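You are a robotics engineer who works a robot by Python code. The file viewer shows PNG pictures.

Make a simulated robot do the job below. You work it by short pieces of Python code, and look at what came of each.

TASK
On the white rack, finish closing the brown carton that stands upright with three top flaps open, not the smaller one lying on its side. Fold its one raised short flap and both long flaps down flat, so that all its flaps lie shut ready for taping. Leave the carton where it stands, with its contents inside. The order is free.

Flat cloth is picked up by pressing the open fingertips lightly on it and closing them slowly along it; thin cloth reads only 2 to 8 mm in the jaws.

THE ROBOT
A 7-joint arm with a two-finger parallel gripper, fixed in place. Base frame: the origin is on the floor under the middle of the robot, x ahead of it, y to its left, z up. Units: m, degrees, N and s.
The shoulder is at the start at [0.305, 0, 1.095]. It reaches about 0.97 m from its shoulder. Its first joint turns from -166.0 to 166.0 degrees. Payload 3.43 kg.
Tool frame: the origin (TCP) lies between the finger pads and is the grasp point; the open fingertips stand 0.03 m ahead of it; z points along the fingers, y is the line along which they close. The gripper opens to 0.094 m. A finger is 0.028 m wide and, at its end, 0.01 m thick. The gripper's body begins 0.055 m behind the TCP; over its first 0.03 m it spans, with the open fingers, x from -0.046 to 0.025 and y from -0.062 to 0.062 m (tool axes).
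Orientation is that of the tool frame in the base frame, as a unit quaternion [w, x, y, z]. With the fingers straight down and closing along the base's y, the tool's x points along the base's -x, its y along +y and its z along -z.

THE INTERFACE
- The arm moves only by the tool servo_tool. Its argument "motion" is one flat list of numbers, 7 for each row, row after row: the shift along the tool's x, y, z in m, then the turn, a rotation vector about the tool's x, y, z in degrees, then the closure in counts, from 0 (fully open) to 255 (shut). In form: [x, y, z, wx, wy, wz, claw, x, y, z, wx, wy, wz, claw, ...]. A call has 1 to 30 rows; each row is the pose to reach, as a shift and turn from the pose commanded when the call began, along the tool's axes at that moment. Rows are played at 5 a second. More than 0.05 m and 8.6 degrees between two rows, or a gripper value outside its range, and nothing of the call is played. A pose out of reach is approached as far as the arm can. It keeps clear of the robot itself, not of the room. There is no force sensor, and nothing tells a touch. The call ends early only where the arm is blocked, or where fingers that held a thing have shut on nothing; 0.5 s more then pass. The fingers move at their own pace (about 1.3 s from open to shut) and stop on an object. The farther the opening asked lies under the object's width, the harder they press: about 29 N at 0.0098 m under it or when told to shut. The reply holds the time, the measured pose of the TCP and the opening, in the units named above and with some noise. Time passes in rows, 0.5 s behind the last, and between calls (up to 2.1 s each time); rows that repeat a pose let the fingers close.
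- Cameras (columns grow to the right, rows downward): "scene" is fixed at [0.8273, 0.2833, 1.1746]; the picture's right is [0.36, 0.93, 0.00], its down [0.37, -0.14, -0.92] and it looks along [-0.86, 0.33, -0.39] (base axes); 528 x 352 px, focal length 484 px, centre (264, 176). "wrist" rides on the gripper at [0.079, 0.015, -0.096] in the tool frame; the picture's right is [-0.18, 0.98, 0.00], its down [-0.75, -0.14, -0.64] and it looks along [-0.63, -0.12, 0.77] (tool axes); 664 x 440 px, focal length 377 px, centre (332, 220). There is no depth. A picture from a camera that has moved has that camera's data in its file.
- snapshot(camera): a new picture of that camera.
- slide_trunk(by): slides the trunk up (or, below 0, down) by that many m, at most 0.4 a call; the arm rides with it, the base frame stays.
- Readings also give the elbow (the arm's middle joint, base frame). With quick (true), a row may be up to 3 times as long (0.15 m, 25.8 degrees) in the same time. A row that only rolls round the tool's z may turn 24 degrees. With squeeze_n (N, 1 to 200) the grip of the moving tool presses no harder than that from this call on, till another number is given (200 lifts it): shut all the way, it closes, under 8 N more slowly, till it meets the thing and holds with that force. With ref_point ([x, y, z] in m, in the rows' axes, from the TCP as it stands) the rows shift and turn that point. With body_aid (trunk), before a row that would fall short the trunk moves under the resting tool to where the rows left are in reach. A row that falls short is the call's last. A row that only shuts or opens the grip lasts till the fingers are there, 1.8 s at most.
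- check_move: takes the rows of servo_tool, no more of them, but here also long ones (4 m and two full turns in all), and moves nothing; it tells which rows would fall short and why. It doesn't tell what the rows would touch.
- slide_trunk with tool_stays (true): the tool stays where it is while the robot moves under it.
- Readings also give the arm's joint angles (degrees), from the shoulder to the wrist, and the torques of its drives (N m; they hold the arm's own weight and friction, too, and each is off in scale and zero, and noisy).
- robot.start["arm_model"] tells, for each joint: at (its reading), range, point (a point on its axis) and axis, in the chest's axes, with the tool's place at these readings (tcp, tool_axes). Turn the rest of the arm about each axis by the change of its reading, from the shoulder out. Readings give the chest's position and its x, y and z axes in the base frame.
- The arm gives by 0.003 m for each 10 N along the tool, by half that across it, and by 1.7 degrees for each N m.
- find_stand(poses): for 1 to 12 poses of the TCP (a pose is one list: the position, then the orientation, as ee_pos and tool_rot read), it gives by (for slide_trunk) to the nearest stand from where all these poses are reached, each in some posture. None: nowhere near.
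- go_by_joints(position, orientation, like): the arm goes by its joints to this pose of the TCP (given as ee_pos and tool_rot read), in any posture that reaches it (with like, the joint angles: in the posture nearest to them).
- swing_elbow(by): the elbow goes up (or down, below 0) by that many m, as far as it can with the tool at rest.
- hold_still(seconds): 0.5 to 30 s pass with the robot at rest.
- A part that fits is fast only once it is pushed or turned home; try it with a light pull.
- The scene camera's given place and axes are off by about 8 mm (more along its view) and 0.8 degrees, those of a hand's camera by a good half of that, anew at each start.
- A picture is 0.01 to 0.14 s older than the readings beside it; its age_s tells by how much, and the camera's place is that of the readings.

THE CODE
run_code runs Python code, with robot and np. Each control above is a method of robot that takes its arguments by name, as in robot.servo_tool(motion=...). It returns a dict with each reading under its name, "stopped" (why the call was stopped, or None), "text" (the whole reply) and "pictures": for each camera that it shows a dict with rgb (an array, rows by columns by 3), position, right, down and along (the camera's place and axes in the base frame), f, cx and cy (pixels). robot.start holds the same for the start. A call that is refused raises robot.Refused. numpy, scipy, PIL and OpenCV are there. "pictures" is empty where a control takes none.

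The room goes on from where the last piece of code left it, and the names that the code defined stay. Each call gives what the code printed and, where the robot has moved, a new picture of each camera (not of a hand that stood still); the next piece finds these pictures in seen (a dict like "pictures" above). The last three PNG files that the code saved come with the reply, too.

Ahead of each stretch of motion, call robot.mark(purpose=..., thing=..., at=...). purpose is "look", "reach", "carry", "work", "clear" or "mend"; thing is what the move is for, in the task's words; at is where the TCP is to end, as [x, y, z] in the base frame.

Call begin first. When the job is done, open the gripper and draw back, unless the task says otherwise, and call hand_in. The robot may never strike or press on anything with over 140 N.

Request:
begin()

```text
The code runs in /workdir/runs/start0.
clock: 0.0
ee_pos: [0.0051, 0.4257, 1.0134]
tool_rot: [0.0, 0.0, 1.0, 0.002]
finger_gap: 0.0942
joint angles: [10.9, -83.7, -114.6, 103.2, -89.2, -115.2, 67.5]
joint torques: [2.27, -32.25, -13.68, 3.85, 0.31, -0.14, -0.04]
elbow: [-0.082, 0.1095, 1.0648]
trunk travel left (down, up): [-0.21, 0.28]
chest position: [0.3065, 0.0011, 1.0941]
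chest axes: [[1.0, 0.0, -0.0005], [0.0, 1.0, -0.0008], [0.0005, 0.0008, 1.0]]
at 0 s; pictures: scene, wrist
```

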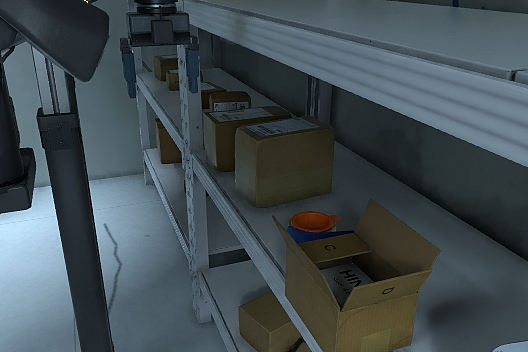

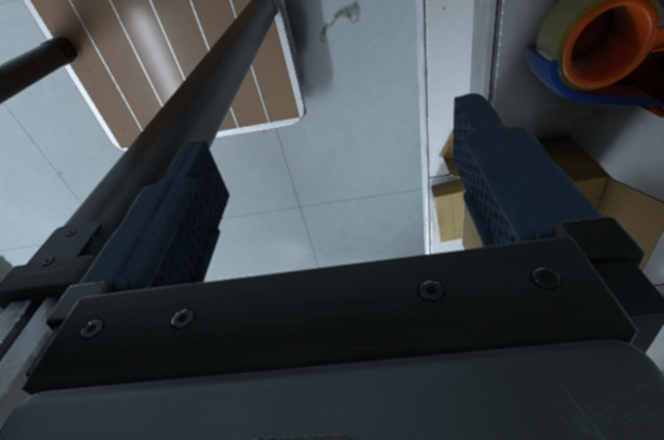

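```python
from PIL import Image
import json
s=robot.start
print({k:v for k,v in s.items() if k not in('pictures',)})
for c,p in s['pictures'].items():
    print(c,{k:v for k,v in p.items() if k!='rgb'})
im=Image.fromarray(s['pictures']['scene']['rgb'])
im.resize((1584,1056),Image.LANCZOS).save('a.png')
im.crop((250,180,470,352)).resize((1320,1032),Image.LANCZOS).save('b.png')
Image.fromarray(s['pictures']['wrist']['rgb']).resize((1328,880),Image.LANCZOS).save('c.png')
```

```text
{'stopped': None, 'text': 'clock: 0.0\nee_pos: [0.0051, 0.4257, 1.0134]\ntool_rot: [0.0, 0.0, 1.0, 0.002]\nfinger_gap: 0.0942\njoint angles: [10.9, -83.7, -114.6, 103.2, -89.2, -115.2, 67.5]\njoint torques: [2.27, -32.25, -13.68, 3.85, 0.31, -0.14, -0.04]\nelbow: [-0.082, 0.1095, 1.0648]\ntrunk travel left (down, up): [-0.21, 0.28]\nchest position: [0.3065, 0.0011, 1.0941]\nchest axes: [[1.0, 0.0, -0.0005], [0.0, 1.0, -0.0008], [0.0005, 0.0008, 1.0]]', 'clock': 0.0, 'ee_pos': [0.0051, 0.4257, 1.0134], 'tool_rot': [0.0, 0.0, 1.0, 0.002], 'finger_gap': 0.0942, 'joint angles': [10.9, -83.7, -114.6, 103.2, -89.2, -115.2, 67.5], 'joint torques': [2.27, -32.25, -13.68, 3.85, 0.31, -0.14, -0.04], 'elbow': [-0.082, 0.1095, 1.0648], 'trunk travel left (down, up)': [-0.21, 0.28], 'chest position': [0.3065, 0.0011, 1.0941], 'chest axes': [[1.0, 0.0, -0.0005], [0.0, 1.0, -0.0008], [0.0005, 0.0008, 1.0]], 'arm_model': {'at': [10.87, -83.65, -114.6, 103.17, -89.16, -115.17, 67.49], 'range': [[-164.0, 164.0], [-84.0, 124.0], [-147.0, 147.0], [2.0, 147.0], [-164.0, 164.0], [-115.0, 115.0], [-172.0, 172.0]], 'point': [[-0.0006, -0.001, 0.101], [-0.0006, -0.0009, 0.001], [-0.1185, 0.0218, -0.0124], [-0.3887, 0.1098, -0.0275], [-0.3853, 0.2204, 0.021], [-0.3014, 0.4232, 0.1252], [-0.3013, 0.4234, 0.0552]], 'axis':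 [[0.0005, 0.0008, -1.0], [-0.1887, -0.982, -0.0009], [-0.976, 0.1876, -0.1109], [0.1777, 0.3906, -0.9033], [0.3452, 0.8348, 0.4289], [0.9241, -0.3822, 0.0002], [0.0017, 0.0037, -1.0]], 'slides': [False, False, False, False, False, False, False], 'tcp': [-0.3011, 0.4239, -0.0798], 'tool_axes': [[-1.0, -0.0007, -0.0017], [-0.0007, 1.0, 0.0037], [0.0017, 0.0037, -1.0]]}}
scene {'position': array([0.8273, 0.2833, 1.1746]), 'right': array([0.3599, 0.933 , 0.    ]), 'down': array([ 0.3679, -0.1419, -0.919 ]), 'along': array([-0.8574,  0.3308, -0.3943]), 'f': 483.6, 'cx': 264.0, 'cy': 176.0, 'age_s': 0.088}
wrist {'position': array([-0.074 ,  0.4411,  1.109 ]), 'right': array([0.182 , 0.9833, 0.0023]), 'down': array([ 0.7538, -0.141 ,  0.6417]), 'along': array([ 0.6313, -0.1151, -0.767 ]), 'f': 377.4, 'cx': 332.0, 'cy': 220.0, 'age_s': 0.029}
at 0 s; pictures: a.png, b.png, c.png
```

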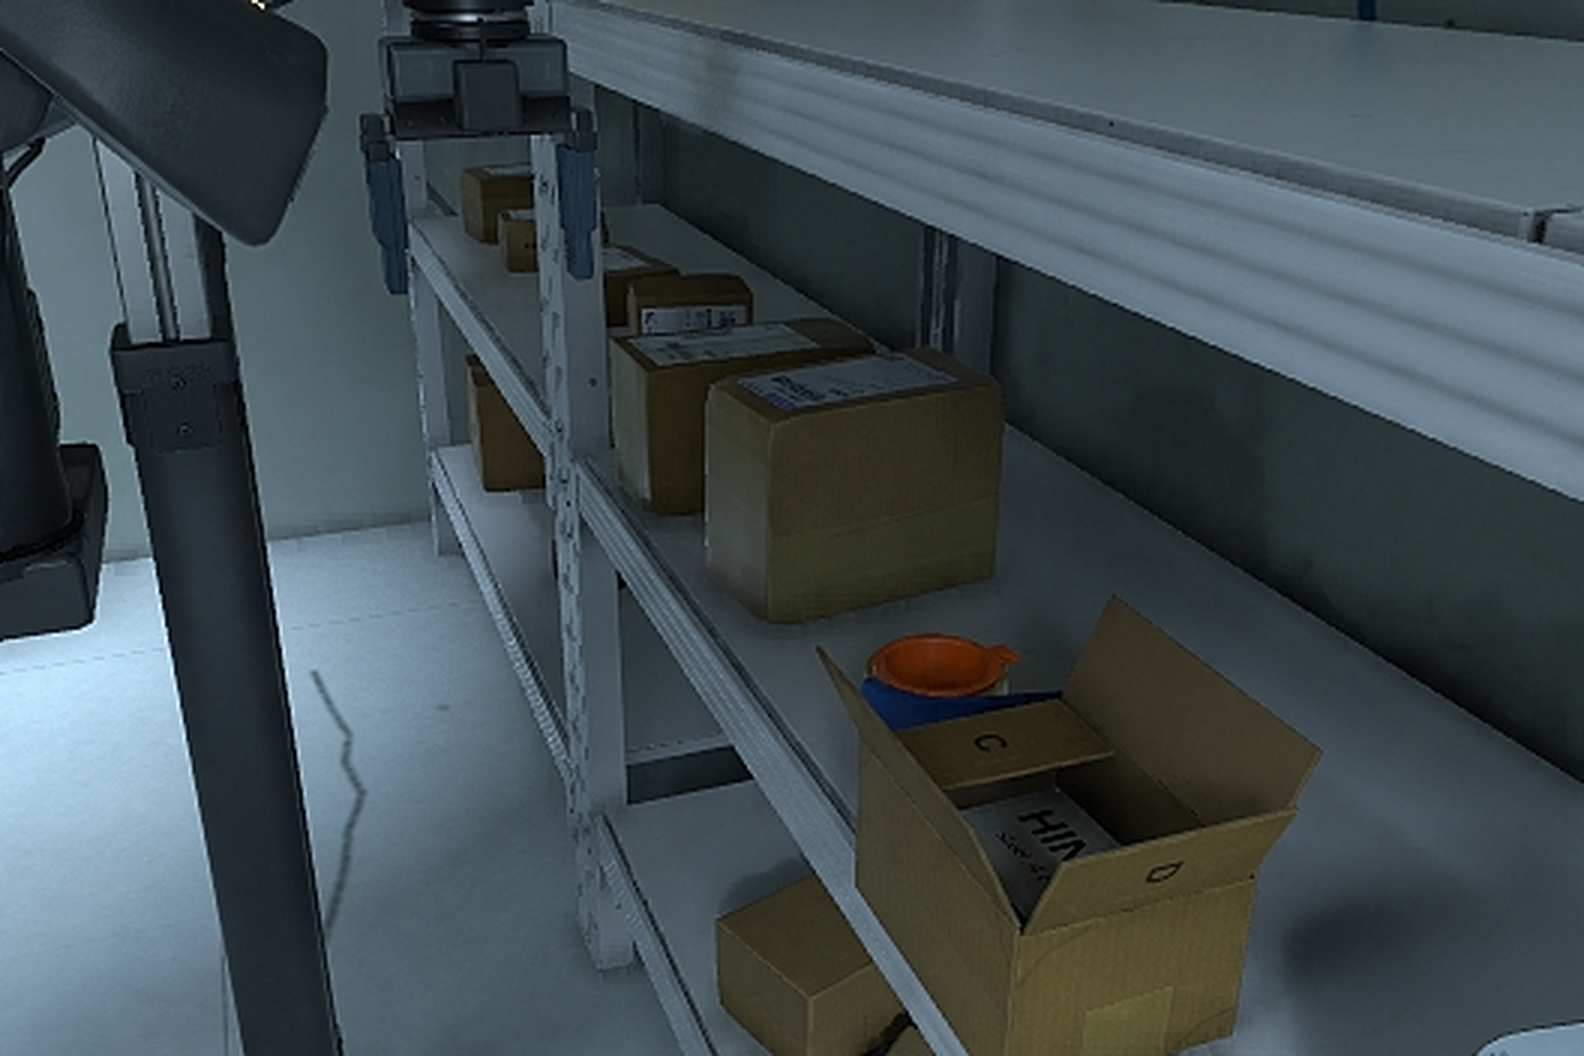

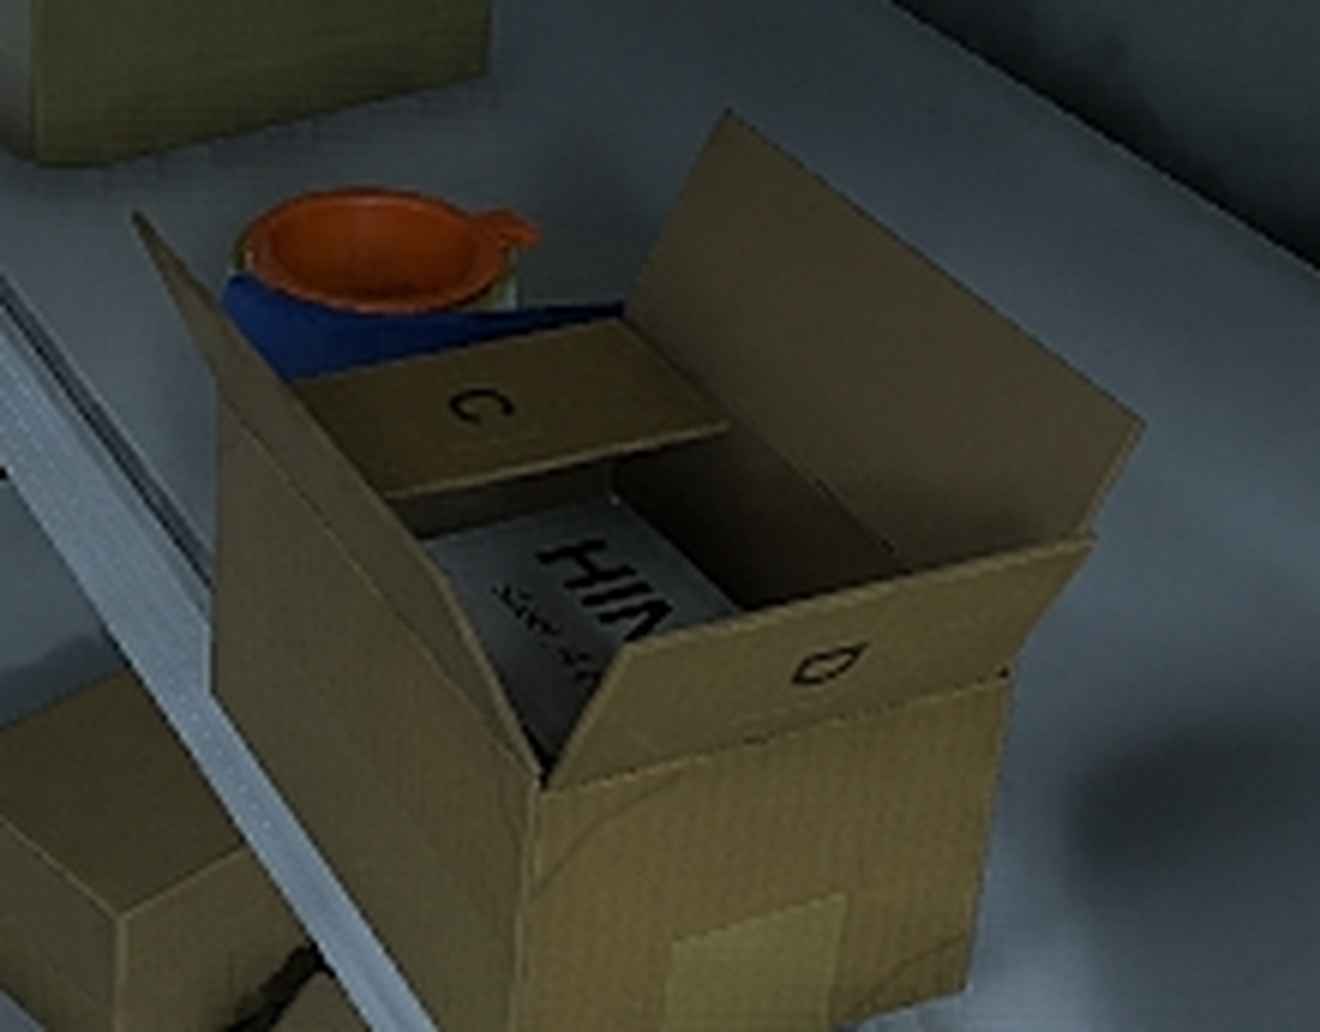

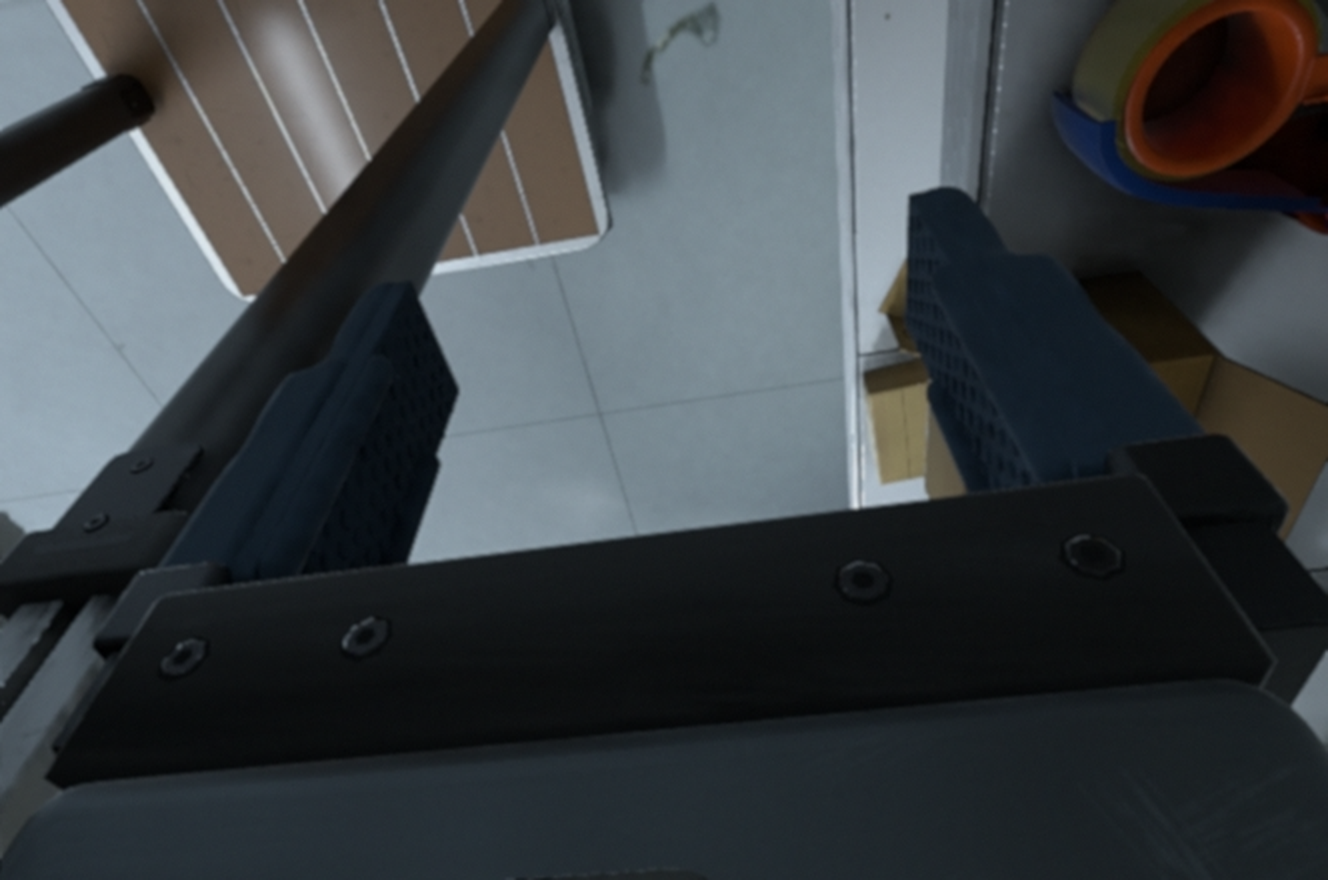

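```python
import cv2
from scipy.spatial.transform import Rotation as Rot
from scipy.optimize import least_squares
S0=s['pictures']['scene']; W0=s['pictures']['wrist']
def ray(p,u,v):
    d=p['along']+p['right']*(u-p['cx'])/p['f']+p['down']*(v-p['cy'])/p['f']
    return np.array(p['position']),d/np.linalg.norm(d)
def proj(p,X):
    d=np.array(X,float)-p['position']
    z=d@p['along']
    return np.stack([p['cx']+p['f']*(d@p['right'])/z,p['cy']+p['f']*(d@p['down'])/z],-1)
def tri(*obs):
    A=np.zeros((3,3));b=np.zeros(3)
    for p,u,v in obs:
        o,d=ray(p,u,v);M=np.eye(3)-np.outer(d,d);A+=M;b+=M@o
    X=np.linalg.solve(A,b)
    return X,[np.round(proj(p,X)-[u,v],1) for p,u,v in obs]
def onp(p,u,v,ax,val):
    o,d=ray(p,u,v);return o+d*(val-o[ax])/d[ax]
def zoom(p,box,k,name,gam=0.6,pts=None,lines=None,grid=10):
    from PIL import ImageDraw
    rgb=p['rgb'] if isinstance(p,dict) else p
    a=(255*(rgb/255.)**gam).astype(np.uint8)
    im=Image.fromarray(a).crop(box).resize(((box[2]-box[0])*k,(box[3]-box[1])*k),Image.BICUBIC)
    d=ImageDraw.Draw(im)
    if grid:
        for u in range((box[0]//grid+1)*grid,box[2],grid):
            d.line([((u-box[0])*k,0),((u-box[0])*k,8)],fill=(255,255,0)); d.text(((u-box[0])*k-8,10),str(u),fill=(255,255,0))
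        for v in range((box[1]//grid+1)*grid,box[3],grid):
            d.line([(0,(v-box[1])*k),(8,(v-box[1])*k)],fill=(255,255,0)); d.text((10,(v-box[1])*k-5),str(v),fill=(255,255,0))
    T=lambda q:((q[0]-box[0])*k,(q[1]-box[1])*k)
    for q in (pts if pts is not None else []):
        x,y=T(q); d.ellipse([x-3,y-3,x+3,y+3],outline=(255,0,0))
    for a_,b_ in (lines or []):
        d.line([T(a_),T(b_)],fill=(255,0,0))
    im.save(name)
print('tape',tri((S0,312.7,221.5),(W0,610,43)))
print('corner',tri((S0,354,232.5),(W0,608,178)))
print('fingers',proj(S0,[0.0051,0.4257+.052,1.0134-.03]),proj(S0,[0.0051,0.4257-.052,1.0134-.03]))
sn=[robot.snapshot(camera='scene')['pictures']['scene']['rgb'].astype(float) for i in range(6)]
S0a=dict(S0);S0a['rgb']=np.mean(sn,0)
wn=[robot.snapshot(camera='wrist')['pictures']['wrist']['rgb'].astype(float) for i in range(4)]
W0a=dict(W0);W0a['rgb']=np.mean(wn,0)
zoom(S0a,(255,185,455,352),7,'a.png')
zoom(W0a,(420,0,664,320),4,'b.png',grid=20)
zoom(S0a,(0,0,528,352),3,'c.png',grid=20)
```

```text
tape (array([0.07524748, 0.68183574, 0.71789271]), [array([ 2.4, -1.8]), array([-7.2, -0.5])])
corner (array([0.20627062, 0.69279262, 0.76071046]), [array([ 2.3, -1.9]), array([-5.3, -1.4])])
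fingers [198.42396927  87.62221777] [137.72569618  92.67782173]
at 0 s; pictures: a.png, b.png, c.png
```

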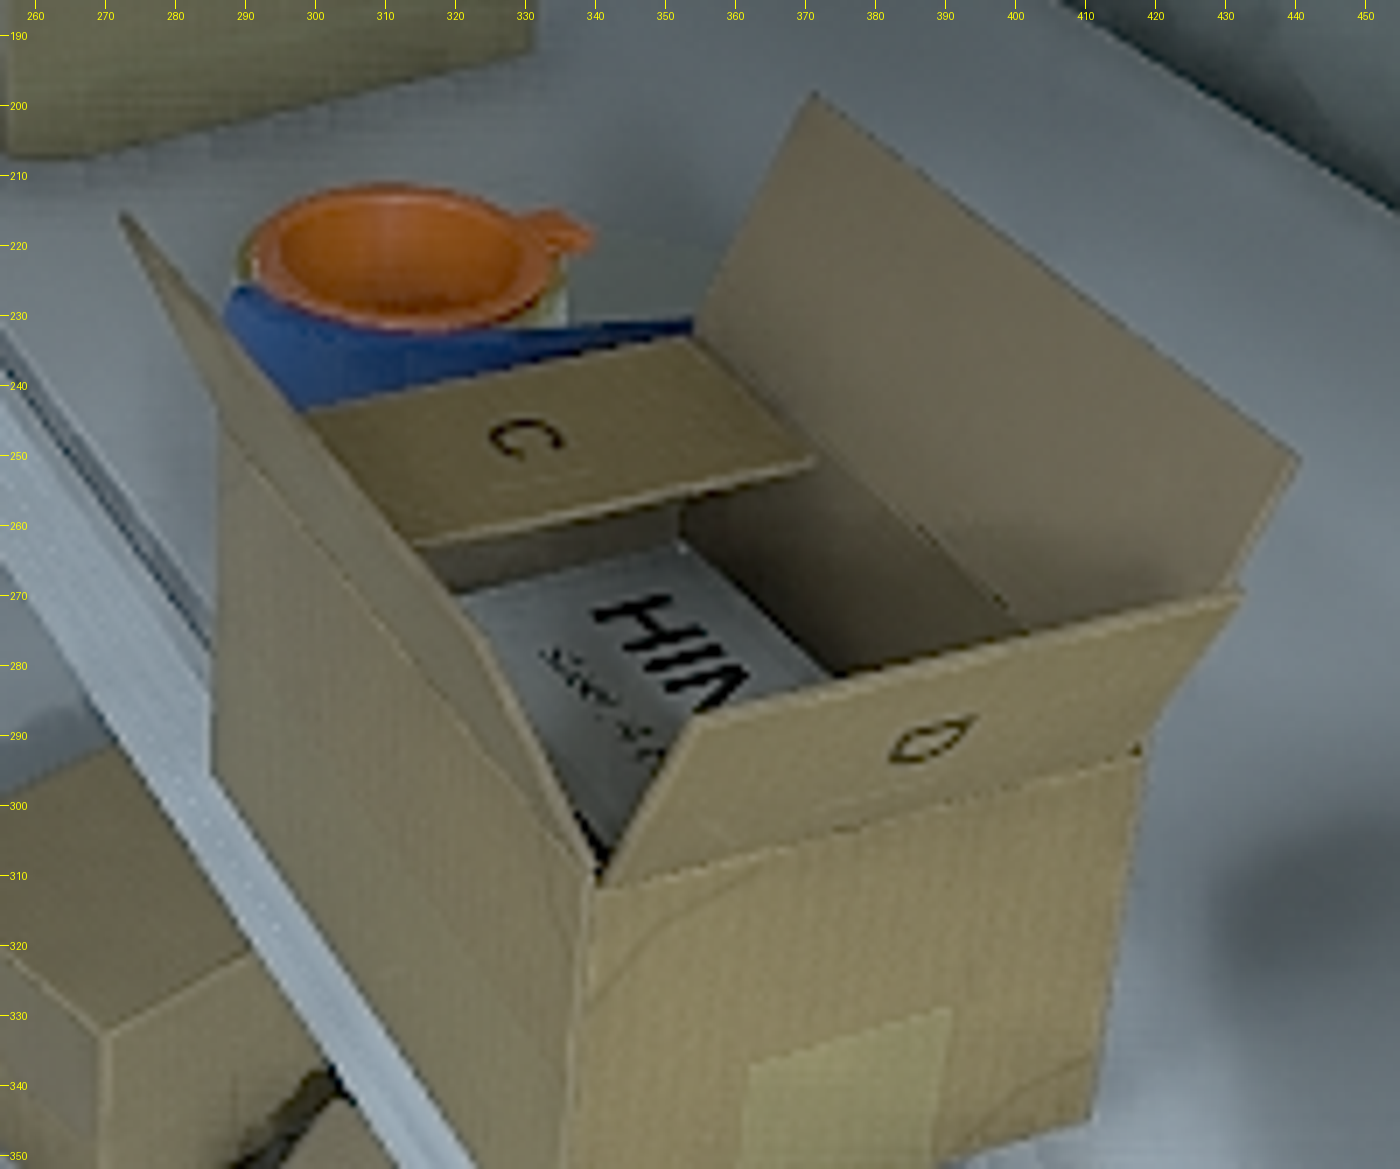

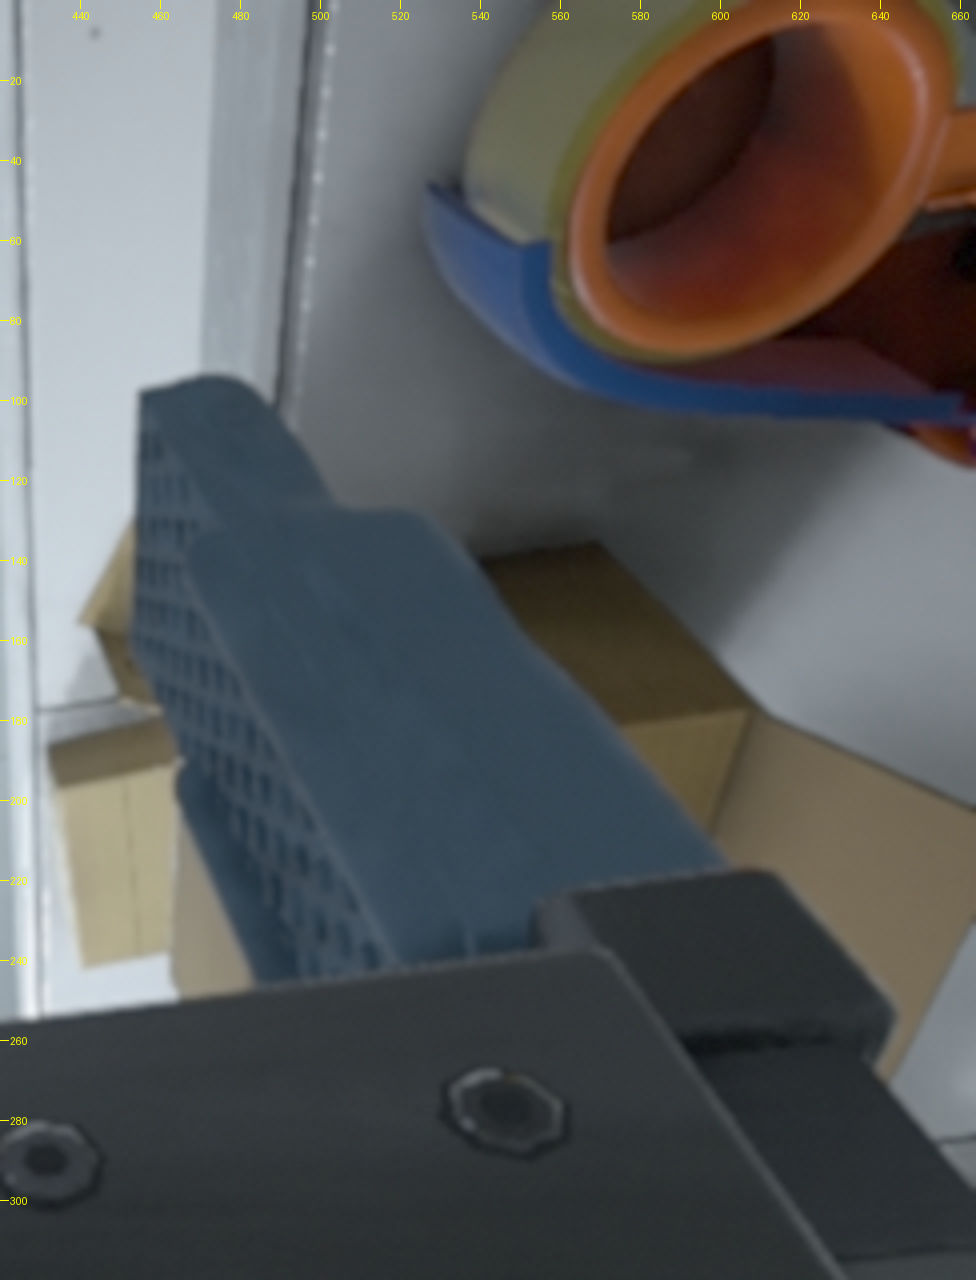

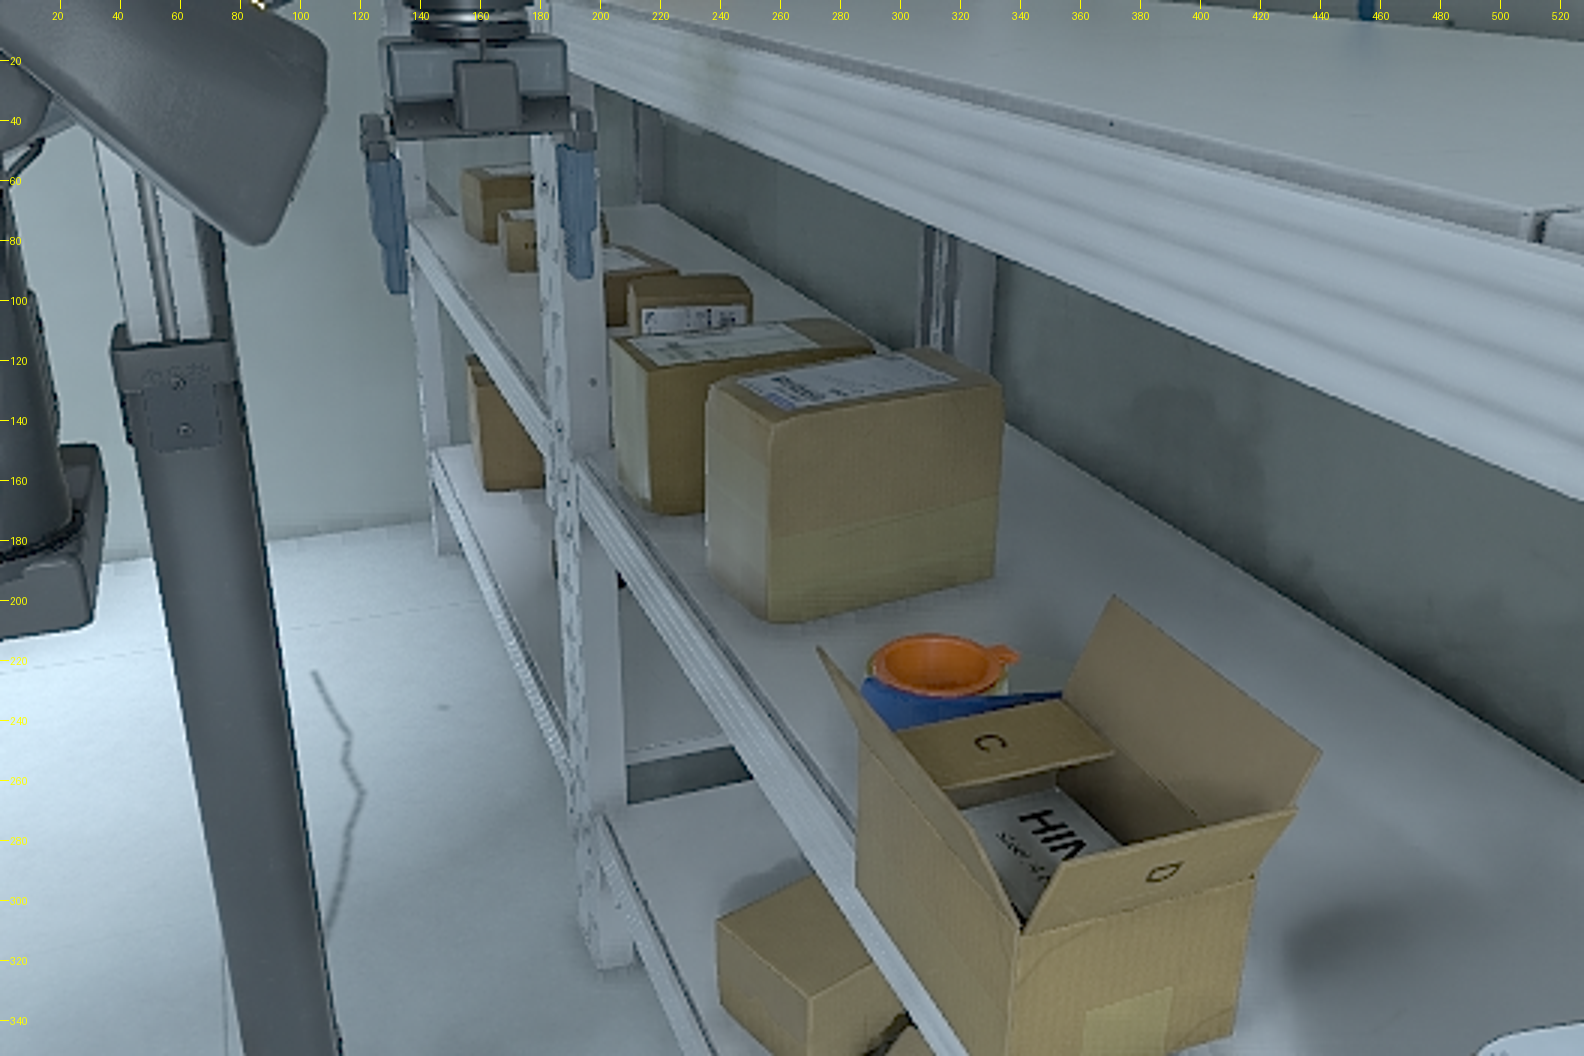

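```python
def adj(p,dp,dr):
    R=Rot.from_rotvec(np.radians(dr)).as_matrix()
    q=dict(p);q['position']=p['position']+dp
    for k in('right','down','along'):q[k]=R@p[k]
    return q
def adjw(p,dp,dr):
    B=np.stack([p['right'],p['down'],p['along']],1)
    return adj(p,B@dp,B@dr)
def boxpts(b):
    cx,cy,yaw,L,W,H,zt,fl,fs,aN,aF,aD,aC=b
    R=Rot.from_euler('z',yaw,degrees=True).as_matrix()
    P={}
    sn=lambda a:np.sin(np.radians(a));cs=lambda a:np.cos(np.radians(a))
    for sx,nx in((-1,'m'),(1,'p')):
        for sy,ny in((-1,'m'),(1,'p')):
            P['t'+nx+ny]=[sx*L/2,sy*W/2,0];P['b'+nx+ny]=[sx*L/2,sy*W/2,-H]
        # angle: 0 shut, 90 upright
        P['N'+nx]=[sx*L/2,-W/2+fl*cs(aN),fl*sn(aN)]
        P['F'+nx]=[sx*L/2,W/2-fl*cs(aF),fl*sn(aF)]
        P['D'+nx]=[L/2-fs*cs(aD),sx*(W/2-.003),fs*sn(aD)-.002]
        P['C'+nx]=[-L/2+fs*cs(aC),sx*(W/2-.003),fs*sn(aC)-.002]
    return {k:R@np.array(v)+[cx,cy,zt] for k,v in P.items()}
so={'tpm':(340.3,311),'tpp':(418.3,292),'tmp':(353.8,232.3),'bmm':(285.3,295.3),'bpp':(411,345),'Nm':(272.4,215.3),'Np':(323.6,277.1),'Fm':(371.3,198.1),'Fp':(440.9,250.4),'Dm':(354.6,287.1),'Dp':(432.3,269.6),'Cp':(371.7,250.7),'tmm':(286.1,245)}
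wo={'tmp':(608.5,177),'bmp':(569.3,135.3)}
tcp0=np.array(s['ee_pos'])
def res(x):
    Sc=adj(S0,x[13:16],x[16:19]);Wc=adjw(W0,x[19:22],x[22:25]);P=boxpts(x[:13]);r=[]
    for k,v in so.items():r+=list((proj(Sc,P[k])-v)/.7)
    for k,v in wo.items():r+=list((proj(Wc,P[k])-v)/1)
    r+=list((proj(Sc,x[25:28])-(312.7,221.5))/1)+list((proj(Wc,x[25:28])-(610,43))/2)
    r+=list((proj(Sc,tcp0+[0,.052,-.03])-(193.7,92))/1)+list((proj(Sc,tcp0+[0,-.052,-.03])-(132.5,97))/1)
    r+=list(x[13:16]/.008)+list(x[16:19]/.6)+list(x[19:22]/.004)+list(x[22:25]/.4)
    return np.array(r)
x0=np.r_[.29,.63,0,.17,.12,.1,.76,.06,.06,110,115,120,0,np.zeros(12),.075,.68,.72]
f=least_squares(res,x0,x_scale='jac');np.set_printoptions(precision=4,suppress=True,linewidth=150)
print(f.x,f.cost);print(np.sqrt(np.diag(np.linalg.inv(f.jac.T@f.jac))));print(f.fun)
P=boxpts(f.x[:13])
for k in P:print(k,P[k])
Sc=adj(S0a,f.x[13:16],f.x[16:19]);Wc=adjw(W0a,f.x[19:22],f.x[22:25])
zoom(S0a,(110,0,220,110),9,'a.png')
```

```text
[  0.2941   0.6335  -0.6844   0.1764   0.1244   0.0958   0.7658   0.0665   0.0593 114.1682 114.5299 113.0539   1.0554  -0.0018   0.0044   0.0018
   0.3476   0.2421  -0.2548   0.0001   0.0013  -0.0017  -0.1996  -0.169   -0.1002   0.0767   0.6849   0.724 ] 9.55082605608741
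[0.0044 0.0035 0.4787 0.0022 0.0016 0.0015 0.0038 0.0011 0.0016 0.8693 1.2723 1.0441 1.5741 0.0072 0.0058 0.004  0.2918 0.2615 0.3921 0.0034 0.0038
 0.0037 0.3671 0.32   0.3814 0.0047 0.0038 0.0044]
[-0.4802  0.6373  0.483  -0.8282  0.1284  0.462   0.6971 -1.3172 -1.0059  0.3664 -0.7114 -0.0235  0.3302 -0.3756 -0.4464  0.3138  0.2597  0.175
 -0.7146  0.7978  1.0075 -1.137  -0.7641 -0.0704  1.3733  1.0706  1.1751 -0.0405 -1.5178  0.0982 -0.2107  0.1545  0.2112  0.0817 -0.0209 -0.1129
  0.1205 -0.1721 -0.2214  0.5511  0.2197  0.5793  0.4035 -0.4246  0.0261  0.3258 -0.4131 -0.499  -0.4224 -0.2504]
tmm [0.2051 0.5723 0.7658]
bmm [0.2051 0.5723 0.67  ]
tmp [0.2066 0.6967 0.7658]
bmp [0.2066 0.6967 0.67  ]
Nm [0.2048 0.5451 0.8265]
Fm [0.207  0.7243 0.8263]
Dm [0.4048 0.573  0.8184]
Cm [0.2645 0.5746 0.7649]
tpm [0.3816 0.5702 0.7658]
bpm [0.3816 0.5702 0.67  ]
tpp [0.3831 0.6946 0.7658]
bpp [0.3831 0.6946 0.67  ]
Np [0.3813 0.543  0.8265]
Fp [0.3834 0.7222 0.8263]
Dp [0.4063 0.6913 0.8184]
Cp [0.2659 0.693  0.7649]
at 0 s; pictures: a.png
```

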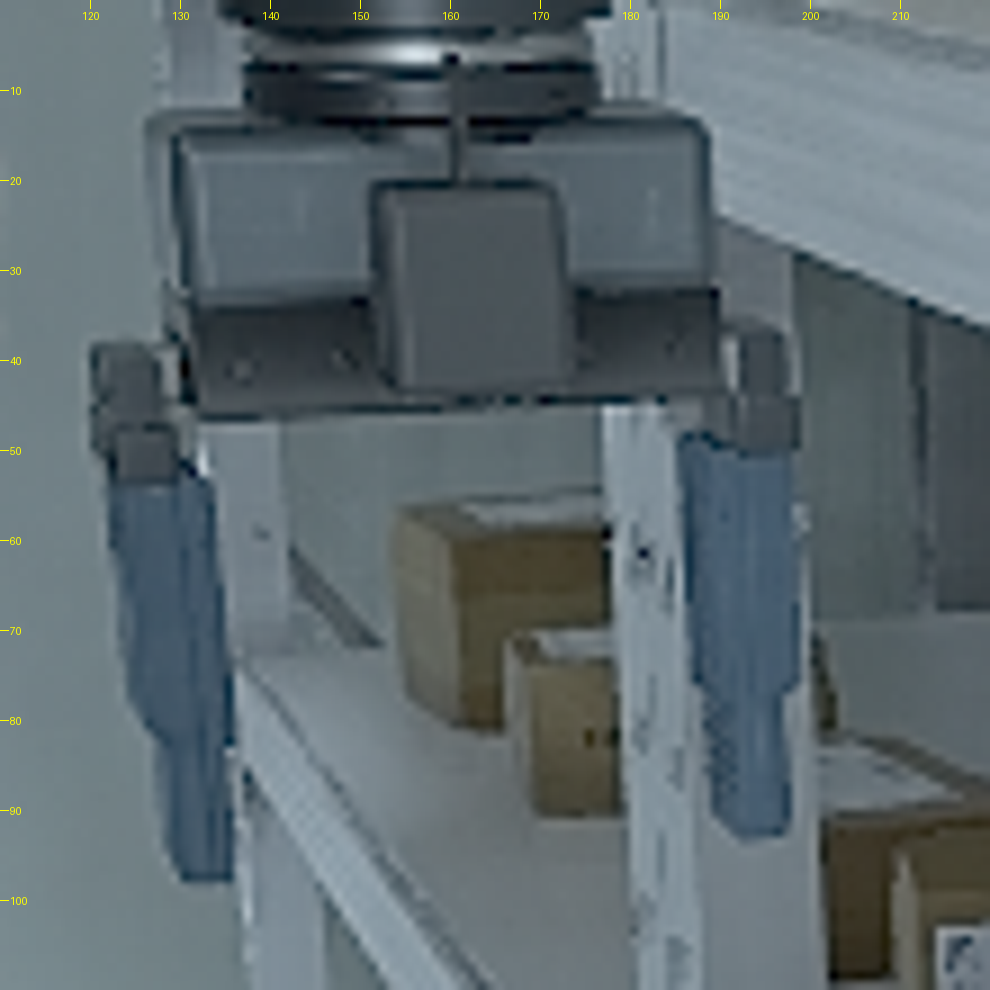

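```python
for u,v in[(255,232),(285,277),(194,154)]:print('mid dark line',onp(Sc,u,v,2,.67))
for u,v in[(497,0),(489,100)]:print('mid dark line w',onp(Wc,u,v,2,.67))
for y in(.555,.565,.575):
    print('y',y)
    print(' mid lower',onp(Sc,255,266,1,y),onp(Sc,312,352,1,y),onp(Wc,473,0,1,y),onp(Wc,470,90,1,y))
    print(' up lower',onp(Sc,198,28,1,y),onp(Sc,333,85,1,y),onp(Sc,528,167,1,y))
    print(' up top',onp(Sc,528,72,1,y),onp(Sc,300,20,1,y))
    print(' post',onp(Sc,190,152,1,y),onp(Sc,199,322,1,y))
zoom(S0a,(170,130,350,352),5,'a.png')
```

```text
mid dark line [-0.0149  0.5981  0.67  ]
mid dark line [0.1579 0.5916 0.67  ]
mid dark line [-0.5256  0.5916  0.67  ]
mid dark line w [0.0322 0.5929 0.67  ]
mid dark line w [0.1398 0.5934 0.67  ]
y 0.555
 mid lower [0.1011 0.555  0.667 ] [0.3398 0.555  0.6664] [0.0168 0.555  0.7175] [0.0997 0.555  0.7223]
 up lower [-0.2543  0.555   1.0627] [0.3544 0.555  1.0606] [0.6157 0.555  1.06  ]
 up top [0.6004 0.555  1.1189] [0.2636 0.555  1.1223]
 post [-0.411   0.555   0.7202] [-0.4261  0.555   0.128 ]
y 0.565
 mid lower [0.074 0.565 0.648] [0.3216 0.565  0.6473] [0.0248 0.565  0.6829] [0.115  0.565  0.6881]
 up lower [-0.2947  0.565   1.0584] [0.3367 0.565  1.0563] [0.6079 0.565  1.0556]
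 up top [0.592  0.565  1.1167] [0.2426 0.565  1.1203]
 post [-0.4573  0.565   0.7031] [-0.4729  0.565   0.0888]
y 0.575
 mid lower [0.0469 0.575  0.6289] [0.3034 0.575  0.6282] [0.0328 0.575  0.6483] [0.1303 0.575  0.6539]
 up lower [-0.3351  0.575   1.0542] [0.3191 0.575  1.052 ] [0.6    0.575  1.0513]
 up top [0.5836 0.575  1.1146] [0.2216 0.575  1.1183]
 post [-0.5035  0.575   0.6861] [-0.5198  0.575   0.0496]
at 0 s; pictures: a.png
```

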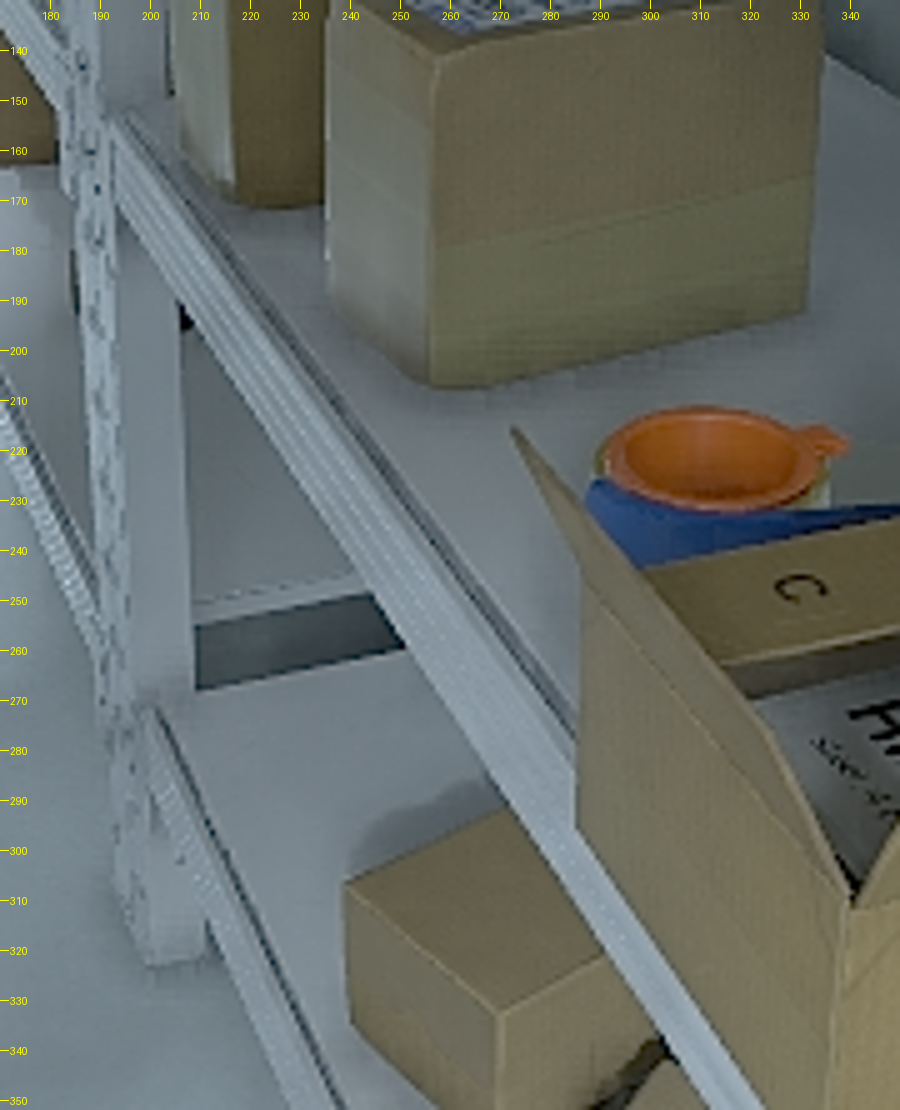

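```python
print('pole',tri((Sc,59.5,128),(Wc,47,261)),tri((Sc,61.5,143),(Wc,71,232)))
print('plate',[onp(Wc,u,v,2,.15) for u,v in[(303,116),(122,148),(275,0),(30,0)]])
am=s['arm_model']
def fk(q,chest):
    pts=[np.array(p,float) for p in am['point']];ax=[np.array(a,float) for a in am['axis']]
    R=np.eye(3);t=np.zeros(3);out=[]
    for i in range(7):
        p=R@pts[i]+t;a=R@ax[i];out.append(p+chest)
        Ri=Rot.from_rotvec(a/np.linalg.norm(a)*np.radians(q[i]-am['at'][i])).as_matrix()
        R=Ri@R;t=Ri@(t-p)+p
    return np.array(out),R@np.array(am['tcp'])+t+chest,R@np.array(am['tool_axes']).T
J,t_,R_=fk(s['joint angles'],np.array(s['chest position']))
print(J,t_,R_);print(proj(Sc,J))
def ori(az,pitch,roll=0):
    a,p=np.radians([az,pitch])
    z=np.array([np.cos(a)*np.cos(p),np.sin(a)*np.cos(p),-np.sin(p)])
    x=np.array([np.cos(a)*np.sin(p),np.sin(a)*np.sin(p),np.cos(p)])
    return Rot.from_matrix(np.stack([x,np.cross(z,x),z],1))*Rot.from_euler('z',roll,degrees=True)
def q2R(q):return Rot.from_quat([q[1],q[2],q[3],q[0]])
def R2q(R):q=R.as_quat();return [q[3],q[0],q[1],q[2]]
cur=dict(p=np.array(s['ee_pos']),R=q2R(s['tool_rot']))
def row(p,R,c):
    return list(cur['R'].inv().apply(np.array(p)-cur['p']))+list((cur['R'].inv()*R).as_rotvec(degrees=True))+[c]
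for az,pi in[(90,55),(110,55),(130,50)]:
    R=ori(az,pi)
    r=robot.check_move(motion=[float(v) for v in row([.36,.47,.92],R,255)+row([.43,.61,.86],R,255)+row([.34,.62,.79],R,255)])
    print(az,pi,r['text'])
zoom(S0a,(0,0,140,352),3,'a.png',grid=20)
zoom(W0a,(0,0,330,340),3,'b.png',grid=20)
```

```text
pole (array([0.0518, 0.2535, 0.9582]), [array([-1.9, -1.5]), array([ 6.7, -2.9])]) (array([0.0521, 0.2532, 0.9335]), [array([-1.5, -1. ]), array([ 4.7, -1.8])])
plate [array([0.3464, 0.2823, 0.15  ]), array([ 0.3467, -0.2512,  0.15  ]), array([0.0671, 0.2844, 0.15  ]), array([-0.0327, -0.254 ,  0.15  ])]
[[ 0.3059  0.0001  1.1951]
 [ 0.3059  0.0002  1.0951]
 [ 0.188   0.023   1.0818]
 [-0.0822  0.1111  1.067 ]
 [-0.0786  0.2217  1.1155]
 [ 0.0056  0.4244  1.2196]
 [ 0.0057  0.4245  1.1496]] [0.0058 0.425  1.0146] [[-1.      0.0008  0.001 ]
 [ 0.0008  1.      0.0032]
 [-0.001   0.0032 -1.    ]]
[[-383.2796  -59.7319]
 [-317.4811   81.5249]
 [-204.7326   70.2989]
 [ -50.6324   46.0026]
 [  20.6403   12.0449]
 [ 151.0703  -59.5237]
 [ 155.0442  -10.0242]]
90 55 would fall short: row 1, 2, 3 (row 1: the arm would meet the robot's body; short by 0.265 m and 68.0 degrees; another posture of the arm reaches the last pose; with body_aid the robot looks for a place from which the rows are in reach)
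110 55 would fall short: row 1, 2, 3 (row 1: the arm would meet the robot's body; short by 0.263 m and 54.0 degrees; another posture of the arm reaches the last pose; with body_aid the robot looks for a place from which the rows are in reach)
130 50 would fall short: row 1, 2, 3 (row 1: the arm would meet the robot's body; short by 0.263 m and 44.0 degrees; another posture of the arm reaches the last pose; with body_aid the robot looks for a place from which the rows are in reach)
at 0 s; pictures: scene, wrist, a.png, b.png
```

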